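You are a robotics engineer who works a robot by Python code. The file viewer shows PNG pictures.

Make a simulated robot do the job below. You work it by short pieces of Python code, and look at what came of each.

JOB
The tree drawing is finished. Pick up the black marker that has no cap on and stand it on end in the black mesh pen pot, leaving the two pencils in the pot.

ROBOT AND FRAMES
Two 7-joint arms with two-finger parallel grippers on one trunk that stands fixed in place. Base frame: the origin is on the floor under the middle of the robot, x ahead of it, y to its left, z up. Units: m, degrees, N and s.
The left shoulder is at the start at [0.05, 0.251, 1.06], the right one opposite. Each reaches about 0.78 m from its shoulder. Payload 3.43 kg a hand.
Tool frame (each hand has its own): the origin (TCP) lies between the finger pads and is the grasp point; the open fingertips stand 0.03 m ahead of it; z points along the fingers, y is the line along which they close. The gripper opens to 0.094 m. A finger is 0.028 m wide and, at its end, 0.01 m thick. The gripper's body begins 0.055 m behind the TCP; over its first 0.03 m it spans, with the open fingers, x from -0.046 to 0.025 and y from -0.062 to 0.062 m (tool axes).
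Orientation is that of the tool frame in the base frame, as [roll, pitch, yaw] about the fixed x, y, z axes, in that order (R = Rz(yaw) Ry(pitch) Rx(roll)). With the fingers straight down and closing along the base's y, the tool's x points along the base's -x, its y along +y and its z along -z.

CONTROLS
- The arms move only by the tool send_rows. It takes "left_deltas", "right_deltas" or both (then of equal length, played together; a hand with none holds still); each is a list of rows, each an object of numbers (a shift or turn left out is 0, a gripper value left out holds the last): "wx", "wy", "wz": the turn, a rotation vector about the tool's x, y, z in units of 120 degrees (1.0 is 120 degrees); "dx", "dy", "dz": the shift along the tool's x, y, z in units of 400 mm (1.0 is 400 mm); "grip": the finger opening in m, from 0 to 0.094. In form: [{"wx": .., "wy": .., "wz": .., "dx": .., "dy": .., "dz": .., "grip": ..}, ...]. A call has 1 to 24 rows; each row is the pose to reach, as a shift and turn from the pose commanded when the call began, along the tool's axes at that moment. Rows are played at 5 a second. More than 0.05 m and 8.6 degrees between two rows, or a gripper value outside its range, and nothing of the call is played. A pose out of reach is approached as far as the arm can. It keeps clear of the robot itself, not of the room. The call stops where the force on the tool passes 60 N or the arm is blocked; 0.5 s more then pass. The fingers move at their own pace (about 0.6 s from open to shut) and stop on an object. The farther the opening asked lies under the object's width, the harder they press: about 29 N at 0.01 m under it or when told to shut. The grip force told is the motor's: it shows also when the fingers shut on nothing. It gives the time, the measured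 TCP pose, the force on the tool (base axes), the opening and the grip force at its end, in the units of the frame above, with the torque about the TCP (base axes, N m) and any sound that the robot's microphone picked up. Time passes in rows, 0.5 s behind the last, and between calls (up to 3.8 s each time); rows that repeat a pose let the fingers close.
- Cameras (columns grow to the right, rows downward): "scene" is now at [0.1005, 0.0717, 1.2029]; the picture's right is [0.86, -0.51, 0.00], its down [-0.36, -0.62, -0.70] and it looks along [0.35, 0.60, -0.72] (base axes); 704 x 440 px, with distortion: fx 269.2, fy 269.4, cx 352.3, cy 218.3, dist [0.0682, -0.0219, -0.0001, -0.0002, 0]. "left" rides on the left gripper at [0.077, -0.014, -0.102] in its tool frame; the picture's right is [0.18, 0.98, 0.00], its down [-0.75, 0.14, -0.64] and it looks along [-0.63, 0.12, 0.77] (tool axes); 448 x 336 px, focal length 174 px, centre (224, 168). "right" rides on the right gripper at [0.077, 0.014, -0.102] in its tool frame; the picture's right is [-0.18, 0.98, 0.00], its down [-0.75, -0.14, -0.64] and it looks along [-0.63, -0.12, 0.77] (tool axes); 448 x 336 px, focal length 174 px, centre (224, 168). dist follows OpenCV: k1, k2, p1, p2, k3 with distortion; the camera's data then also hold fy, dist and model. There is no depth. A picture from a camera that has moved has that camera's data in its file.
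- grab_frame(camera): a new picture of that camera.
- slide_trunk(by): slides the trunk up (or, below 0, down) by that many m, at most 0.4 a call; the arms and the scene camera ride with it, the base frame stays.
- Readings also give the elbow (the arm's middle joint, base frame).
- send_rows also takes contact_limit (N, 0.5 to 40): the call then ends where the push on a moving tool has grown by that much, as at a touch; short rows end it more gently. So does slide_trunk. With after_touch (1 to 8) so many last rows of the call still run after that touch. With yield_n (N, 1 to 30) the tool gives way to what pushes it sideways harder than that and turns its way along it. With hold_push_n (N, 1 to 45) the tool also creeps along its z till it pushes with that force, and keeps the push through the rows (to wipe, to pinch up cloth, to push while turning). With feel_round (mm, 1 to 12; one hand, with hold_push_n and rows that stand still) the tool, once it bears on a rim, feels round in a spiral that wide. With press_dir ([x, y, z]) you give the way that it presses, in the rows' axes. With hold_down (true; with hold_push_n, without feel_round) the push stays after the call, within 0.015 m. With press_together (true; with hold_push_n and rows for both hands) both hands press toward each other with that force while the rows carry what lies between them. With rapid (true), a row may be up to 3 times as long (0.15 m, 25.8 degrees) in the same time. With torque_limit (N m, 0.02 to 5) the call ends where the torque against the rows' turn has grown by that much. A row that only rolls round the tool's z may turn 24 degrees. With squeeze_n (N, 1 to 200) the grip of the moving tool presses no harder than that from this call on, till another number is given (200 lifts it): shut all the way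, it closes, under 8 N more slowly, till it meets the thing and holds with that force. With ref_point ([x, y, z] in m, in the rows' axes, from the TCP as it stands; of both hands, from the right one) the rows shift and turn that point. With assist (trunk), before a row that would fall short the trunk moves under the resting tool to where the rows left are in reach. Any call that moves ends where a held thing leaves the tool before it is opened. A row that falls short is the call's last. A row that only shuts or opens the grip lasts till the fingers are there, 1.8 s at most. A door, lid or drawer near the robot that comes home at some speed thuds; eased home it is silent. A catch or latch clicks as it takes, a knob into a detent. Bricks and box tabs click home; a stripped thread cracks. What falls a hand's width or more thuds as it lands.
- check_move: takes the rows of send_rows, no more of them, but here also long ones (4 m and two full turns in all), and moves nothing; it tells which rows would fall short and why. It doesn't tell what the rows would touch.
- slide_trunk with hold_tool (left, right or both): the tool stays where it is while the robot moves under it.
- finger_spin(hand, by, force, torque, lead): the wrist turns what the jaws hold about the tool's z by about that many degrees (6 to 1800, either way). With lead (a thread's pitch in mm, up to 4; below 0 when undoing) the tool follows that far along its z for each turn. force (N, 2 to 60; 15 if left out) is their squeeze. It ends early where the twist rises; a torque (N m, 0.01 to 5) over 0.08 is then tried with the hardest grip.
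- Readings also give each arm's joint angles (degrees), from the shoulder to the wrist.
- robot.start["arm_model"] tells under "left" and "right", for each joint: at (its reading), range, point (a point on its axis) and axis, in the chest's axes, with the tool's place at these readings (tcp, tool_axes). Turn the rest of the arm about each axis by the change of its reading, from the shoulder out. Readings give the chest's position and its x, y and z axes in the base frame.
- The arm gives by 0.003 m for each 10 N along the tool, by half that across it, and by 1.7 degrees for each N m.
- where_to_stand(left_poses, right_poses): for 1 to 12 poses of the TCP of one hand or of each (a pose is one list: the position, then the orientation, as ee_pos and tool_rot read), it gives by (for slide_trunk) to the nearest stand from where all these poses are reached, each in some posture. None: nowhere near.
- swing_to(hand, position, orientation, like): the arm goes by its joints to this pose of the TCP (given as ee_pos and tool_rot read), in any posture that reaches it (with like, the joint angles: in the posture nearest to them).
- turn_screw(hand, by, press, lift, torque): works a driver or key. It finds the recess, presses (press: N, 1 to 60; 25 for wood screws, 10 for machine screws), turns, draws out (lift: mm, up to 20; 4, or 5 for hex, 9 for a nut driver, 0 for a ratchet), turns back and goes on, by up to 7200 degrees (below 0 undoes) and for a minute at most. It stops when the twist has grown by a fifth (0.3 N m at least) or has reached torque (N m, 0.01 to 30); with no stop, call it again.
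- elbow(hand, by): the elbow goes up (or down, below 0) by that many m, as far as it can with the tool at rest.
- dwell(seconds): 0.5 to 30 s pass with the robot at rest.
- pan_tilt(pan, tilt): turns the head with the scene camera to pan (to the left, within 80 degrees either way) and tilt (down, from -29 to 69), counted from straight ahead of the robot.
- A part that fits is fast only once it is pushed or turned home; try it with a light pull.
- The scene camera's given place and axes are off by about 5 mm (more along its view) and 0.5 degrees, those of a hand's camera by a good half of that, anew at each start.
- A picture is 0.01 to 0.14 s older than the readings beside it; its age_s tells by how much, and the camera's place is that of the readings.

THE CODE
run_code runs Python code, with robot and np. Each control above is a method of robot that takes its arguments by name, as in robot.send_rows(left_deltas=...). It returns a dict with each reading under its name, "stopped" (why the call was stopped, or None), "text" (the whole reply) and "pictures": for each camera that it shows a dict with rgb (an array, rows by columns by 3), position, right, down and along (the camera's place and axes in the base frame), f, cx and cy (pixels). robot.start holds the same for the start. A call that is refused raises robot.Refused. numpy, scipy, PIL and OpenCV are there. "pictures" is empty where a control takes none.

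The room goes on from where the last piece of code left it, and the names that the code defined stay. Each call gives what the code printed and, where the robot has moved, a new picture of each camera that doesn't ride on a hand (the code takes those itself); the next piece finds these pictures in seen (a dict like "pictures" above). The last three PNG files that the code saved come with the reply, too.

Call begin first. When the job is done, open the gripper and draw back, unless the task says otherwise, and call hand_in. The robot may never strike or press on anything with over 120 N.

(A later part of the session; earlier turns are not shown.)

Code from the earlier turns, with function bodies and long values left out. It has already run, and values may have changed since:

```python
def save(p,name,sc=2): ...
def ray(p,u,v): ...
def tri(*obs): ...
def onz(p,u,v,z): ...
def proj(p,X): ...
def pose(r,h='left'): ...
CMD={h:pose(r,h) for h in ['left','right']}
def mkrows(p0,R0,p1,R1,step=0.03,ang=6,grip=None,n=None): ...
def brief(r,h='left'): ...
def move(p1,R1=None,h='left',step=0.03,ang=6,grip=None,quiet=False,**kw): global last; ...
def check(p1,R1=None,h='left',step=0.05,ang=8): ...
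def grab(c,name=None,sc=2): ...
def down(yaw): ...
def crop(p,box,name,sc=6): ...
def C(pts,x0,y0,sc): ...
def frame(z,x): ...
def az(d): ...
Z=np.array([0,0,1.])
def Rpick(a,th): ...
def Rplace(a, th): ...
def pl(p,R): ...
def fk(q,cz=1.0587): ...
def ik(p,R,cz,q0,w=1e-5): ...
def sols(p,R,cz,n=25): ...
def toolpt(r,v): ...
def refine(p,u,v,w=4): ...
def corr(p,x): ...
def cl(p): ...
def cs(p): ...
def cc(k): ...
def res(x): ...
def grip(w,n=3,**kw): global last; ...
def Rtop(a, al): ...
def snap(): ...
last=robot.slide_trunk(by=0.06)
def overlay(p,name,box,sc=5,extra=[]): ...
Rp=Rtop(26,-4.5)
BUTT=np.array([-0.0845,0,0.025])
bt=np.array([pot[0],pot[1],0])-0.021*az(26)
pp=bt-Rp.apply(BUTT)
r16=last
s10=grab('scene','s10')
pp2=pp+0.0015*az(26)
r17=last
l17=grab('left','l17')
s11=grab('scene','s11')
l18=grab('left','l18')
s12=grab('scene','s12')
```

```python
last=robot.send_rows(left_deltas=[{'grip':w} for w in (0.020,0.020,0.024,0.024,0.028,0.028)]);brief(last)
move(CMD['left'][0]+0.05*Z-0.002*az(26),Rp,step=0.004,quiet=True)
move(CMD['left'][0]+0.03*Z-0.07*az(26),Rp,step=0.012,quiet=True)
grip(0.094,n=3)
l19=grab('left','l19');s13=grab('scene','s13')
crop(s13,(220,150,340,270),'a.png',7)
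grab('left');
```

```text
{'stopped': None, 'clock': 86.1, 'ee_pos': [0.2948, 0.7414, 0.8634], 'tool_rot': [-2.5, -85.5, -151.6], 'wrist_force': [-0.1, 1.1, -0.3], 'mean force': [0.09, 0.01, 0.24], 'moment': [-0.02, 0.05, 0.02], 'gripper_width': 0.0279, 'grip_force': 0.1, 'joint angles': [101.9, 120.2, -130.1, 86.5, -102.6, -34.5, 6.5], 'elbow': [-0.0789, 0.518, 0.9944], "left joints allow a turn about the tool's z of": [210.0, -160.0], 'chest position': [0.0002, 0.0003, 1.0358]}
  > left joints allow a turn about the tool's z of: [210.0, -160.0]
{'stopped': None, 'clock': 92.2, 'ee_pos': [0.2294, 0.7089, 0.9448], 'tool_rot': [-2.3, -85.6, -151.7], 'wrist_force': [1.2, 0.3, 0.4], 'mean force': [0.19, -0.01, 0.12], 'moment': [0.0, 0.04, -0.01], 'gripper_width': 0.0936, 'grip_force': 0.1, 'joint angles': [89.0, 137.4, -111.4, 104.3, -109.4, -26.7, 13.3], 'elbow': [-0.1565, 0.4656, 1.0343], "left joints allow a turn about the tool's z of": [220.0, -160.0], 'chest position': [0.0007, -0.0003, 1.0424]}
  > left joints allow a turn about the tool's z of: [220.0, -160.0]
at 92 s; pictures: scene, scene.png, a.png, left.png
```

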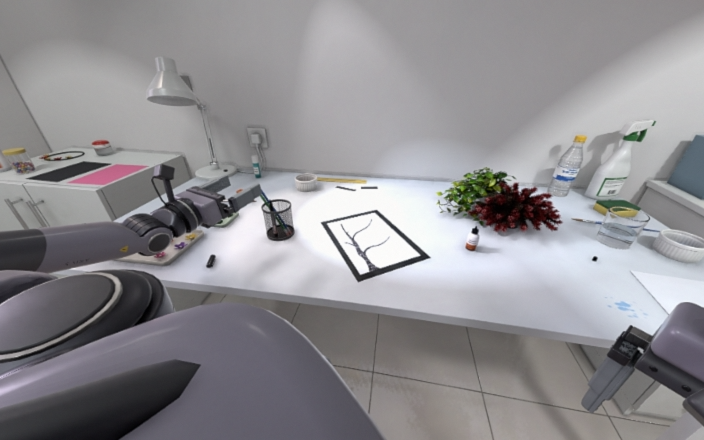

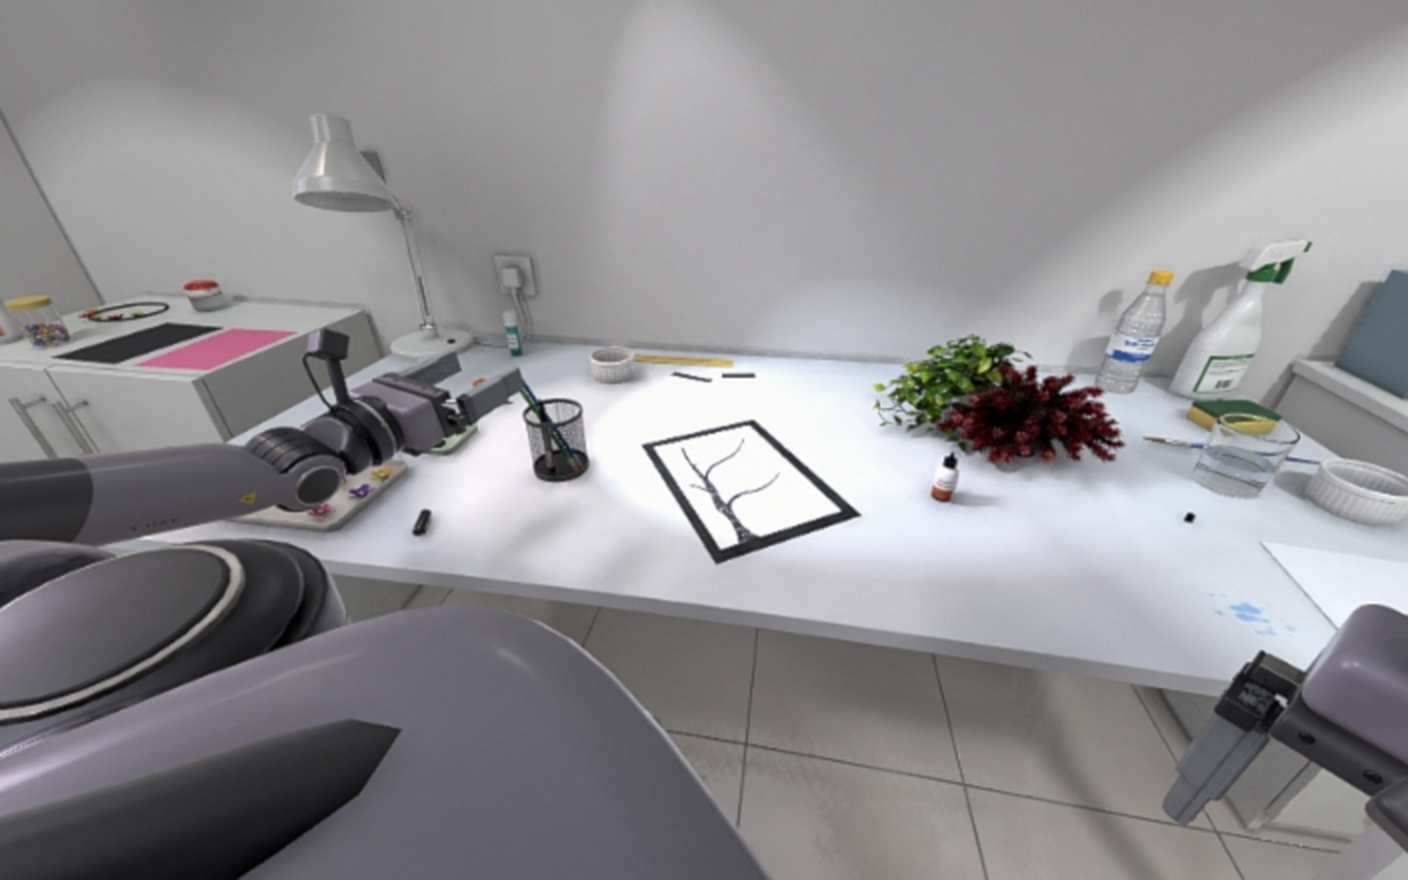

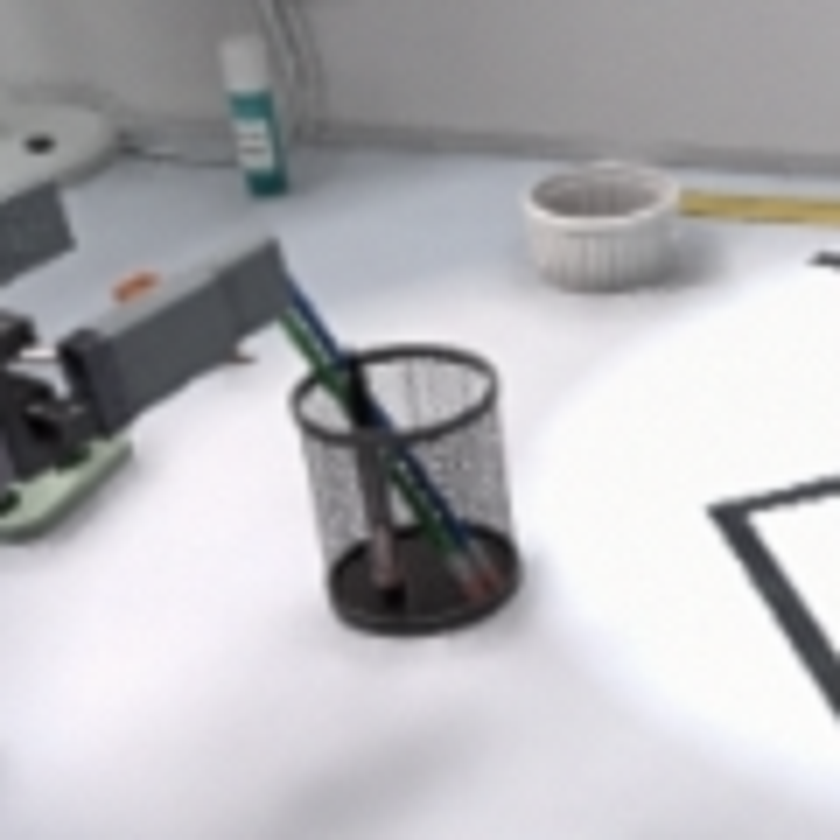

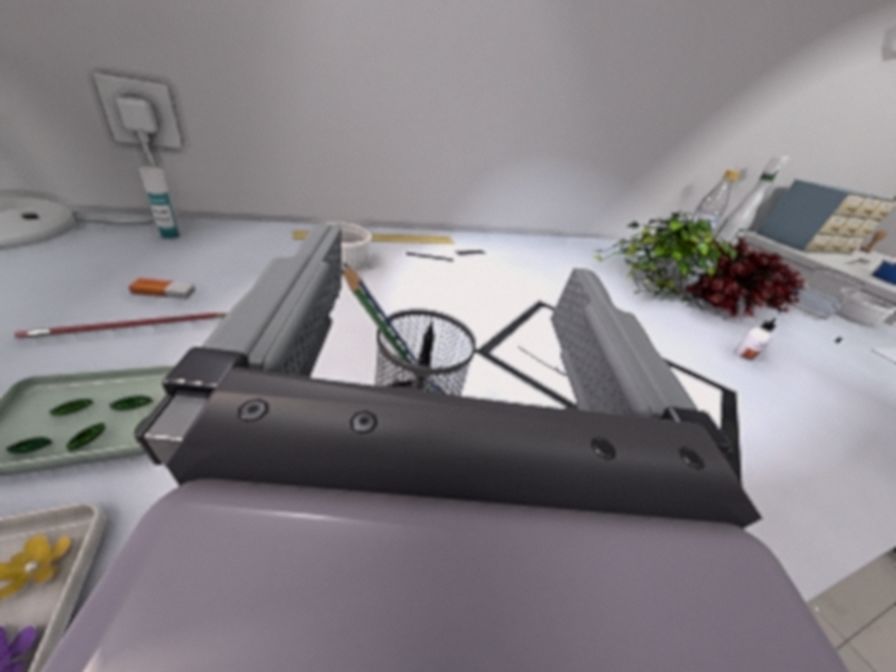

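```python
check([0.24,0.65,1.0],Rtop(45,30))
move([0.24,0.65,1.0],Rtop(45,30),step=0.015,ang=4)
last=robot.dwell(seconds=4)
l20=grab('left','l20');s14=grab('scene','s14')
crop(s14,(220,150,340,270),'a.png',7)
crop(l20,(160,80,300,200),'b.png',7)
```

```text
every row is in reach
{'stopped': None, 'clock': 94.7, 'ee_pos': [0.2422, 0.6504, 1.0009], 'tool_rot': [-179.9, -60.3, 44.6], 'wrist_force': [0.7, 0.0, -0.9], 'moment': [-0.03, -0.02, 0.03], 'gripper_width': 0.0936, 'grip_force': 0.0, 'joint angles': [50.1, 146.0, -69.7, 126.8, 47.8, -25.0, -101.6], 'elbow': [-0.1246, 0.4304, 1.195], "left joints allow a turn about the tool's z of": [70.0, -340.0], 'chest position': [0.0003, -0.0012, 1.039]}
  > left joints allow a turn about the tool's z of: [70.0, -340.0]
at 99 s; pictures: scene, scene.png, a.png, b.png
```

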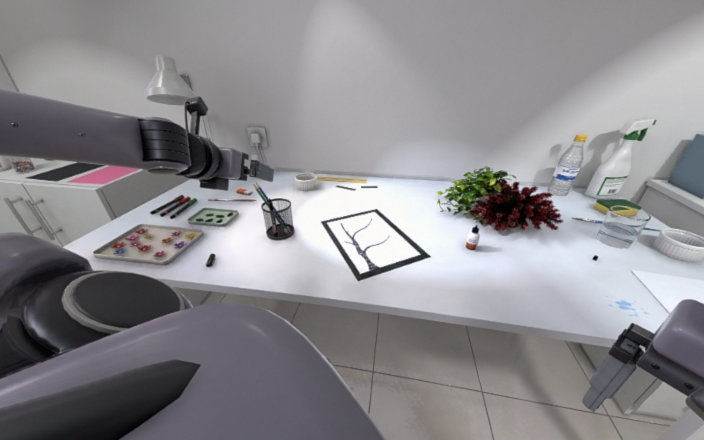

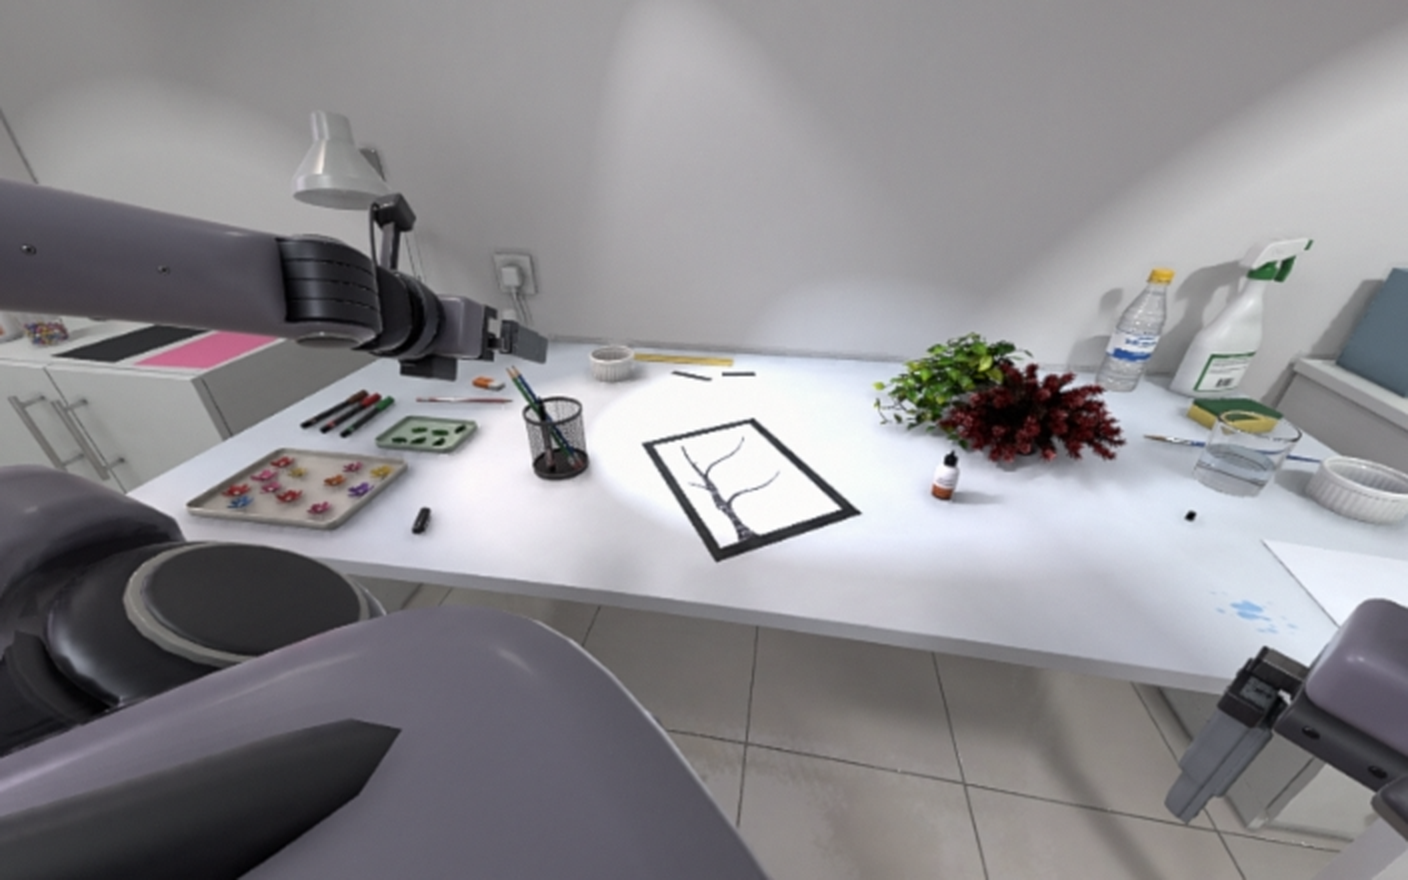

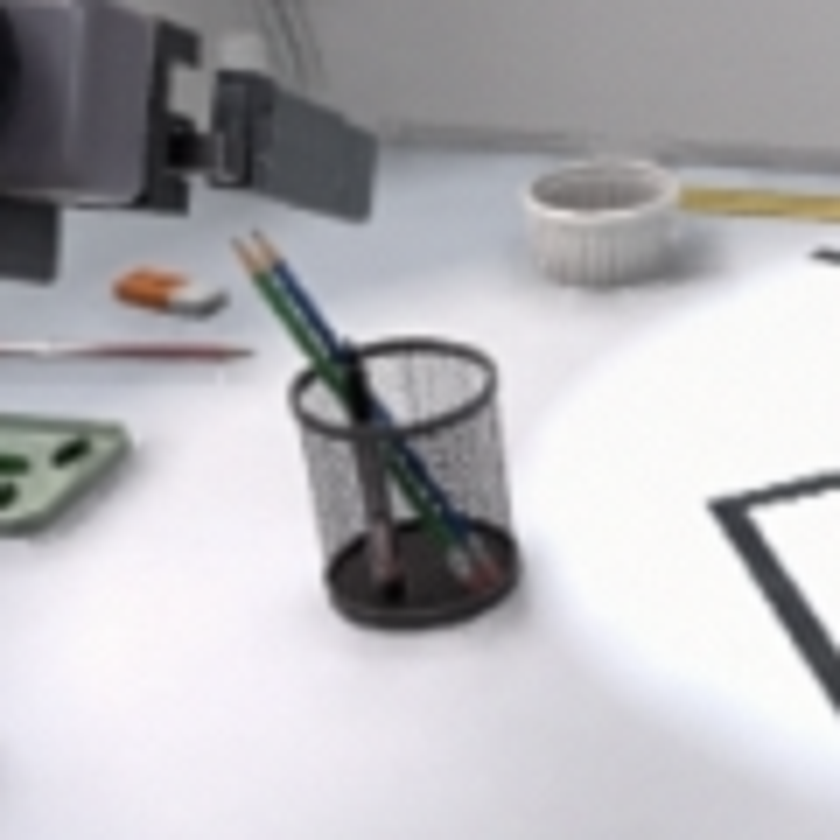

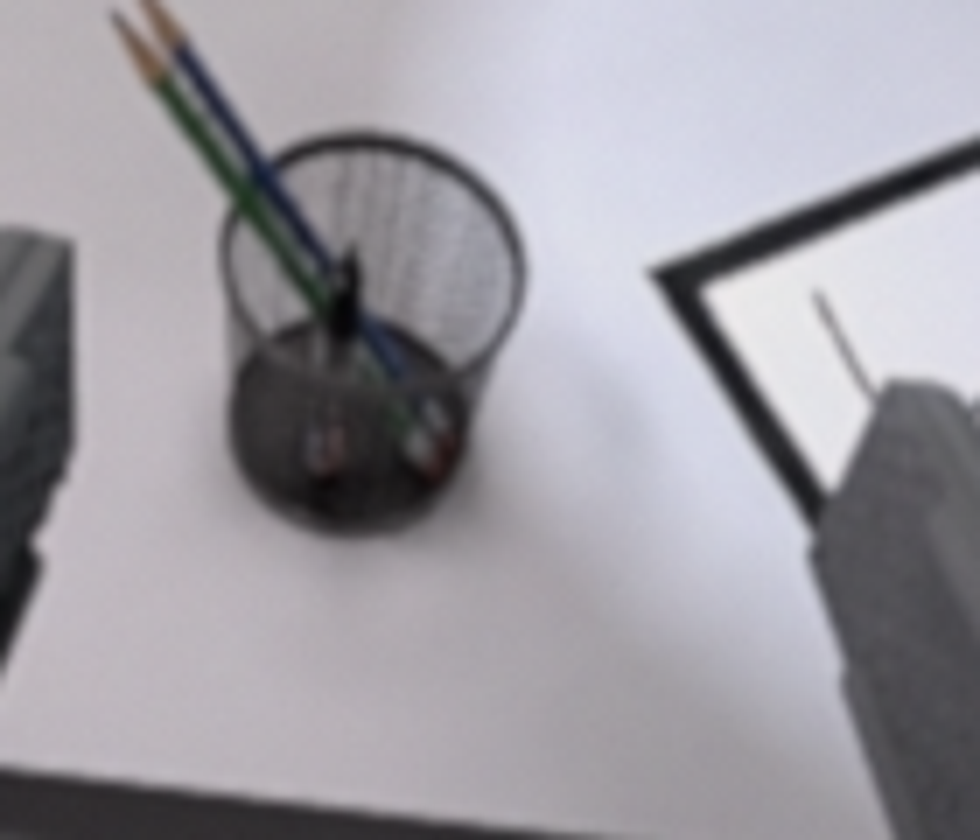

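Request:
hand_in()

```text
Handed in.
```

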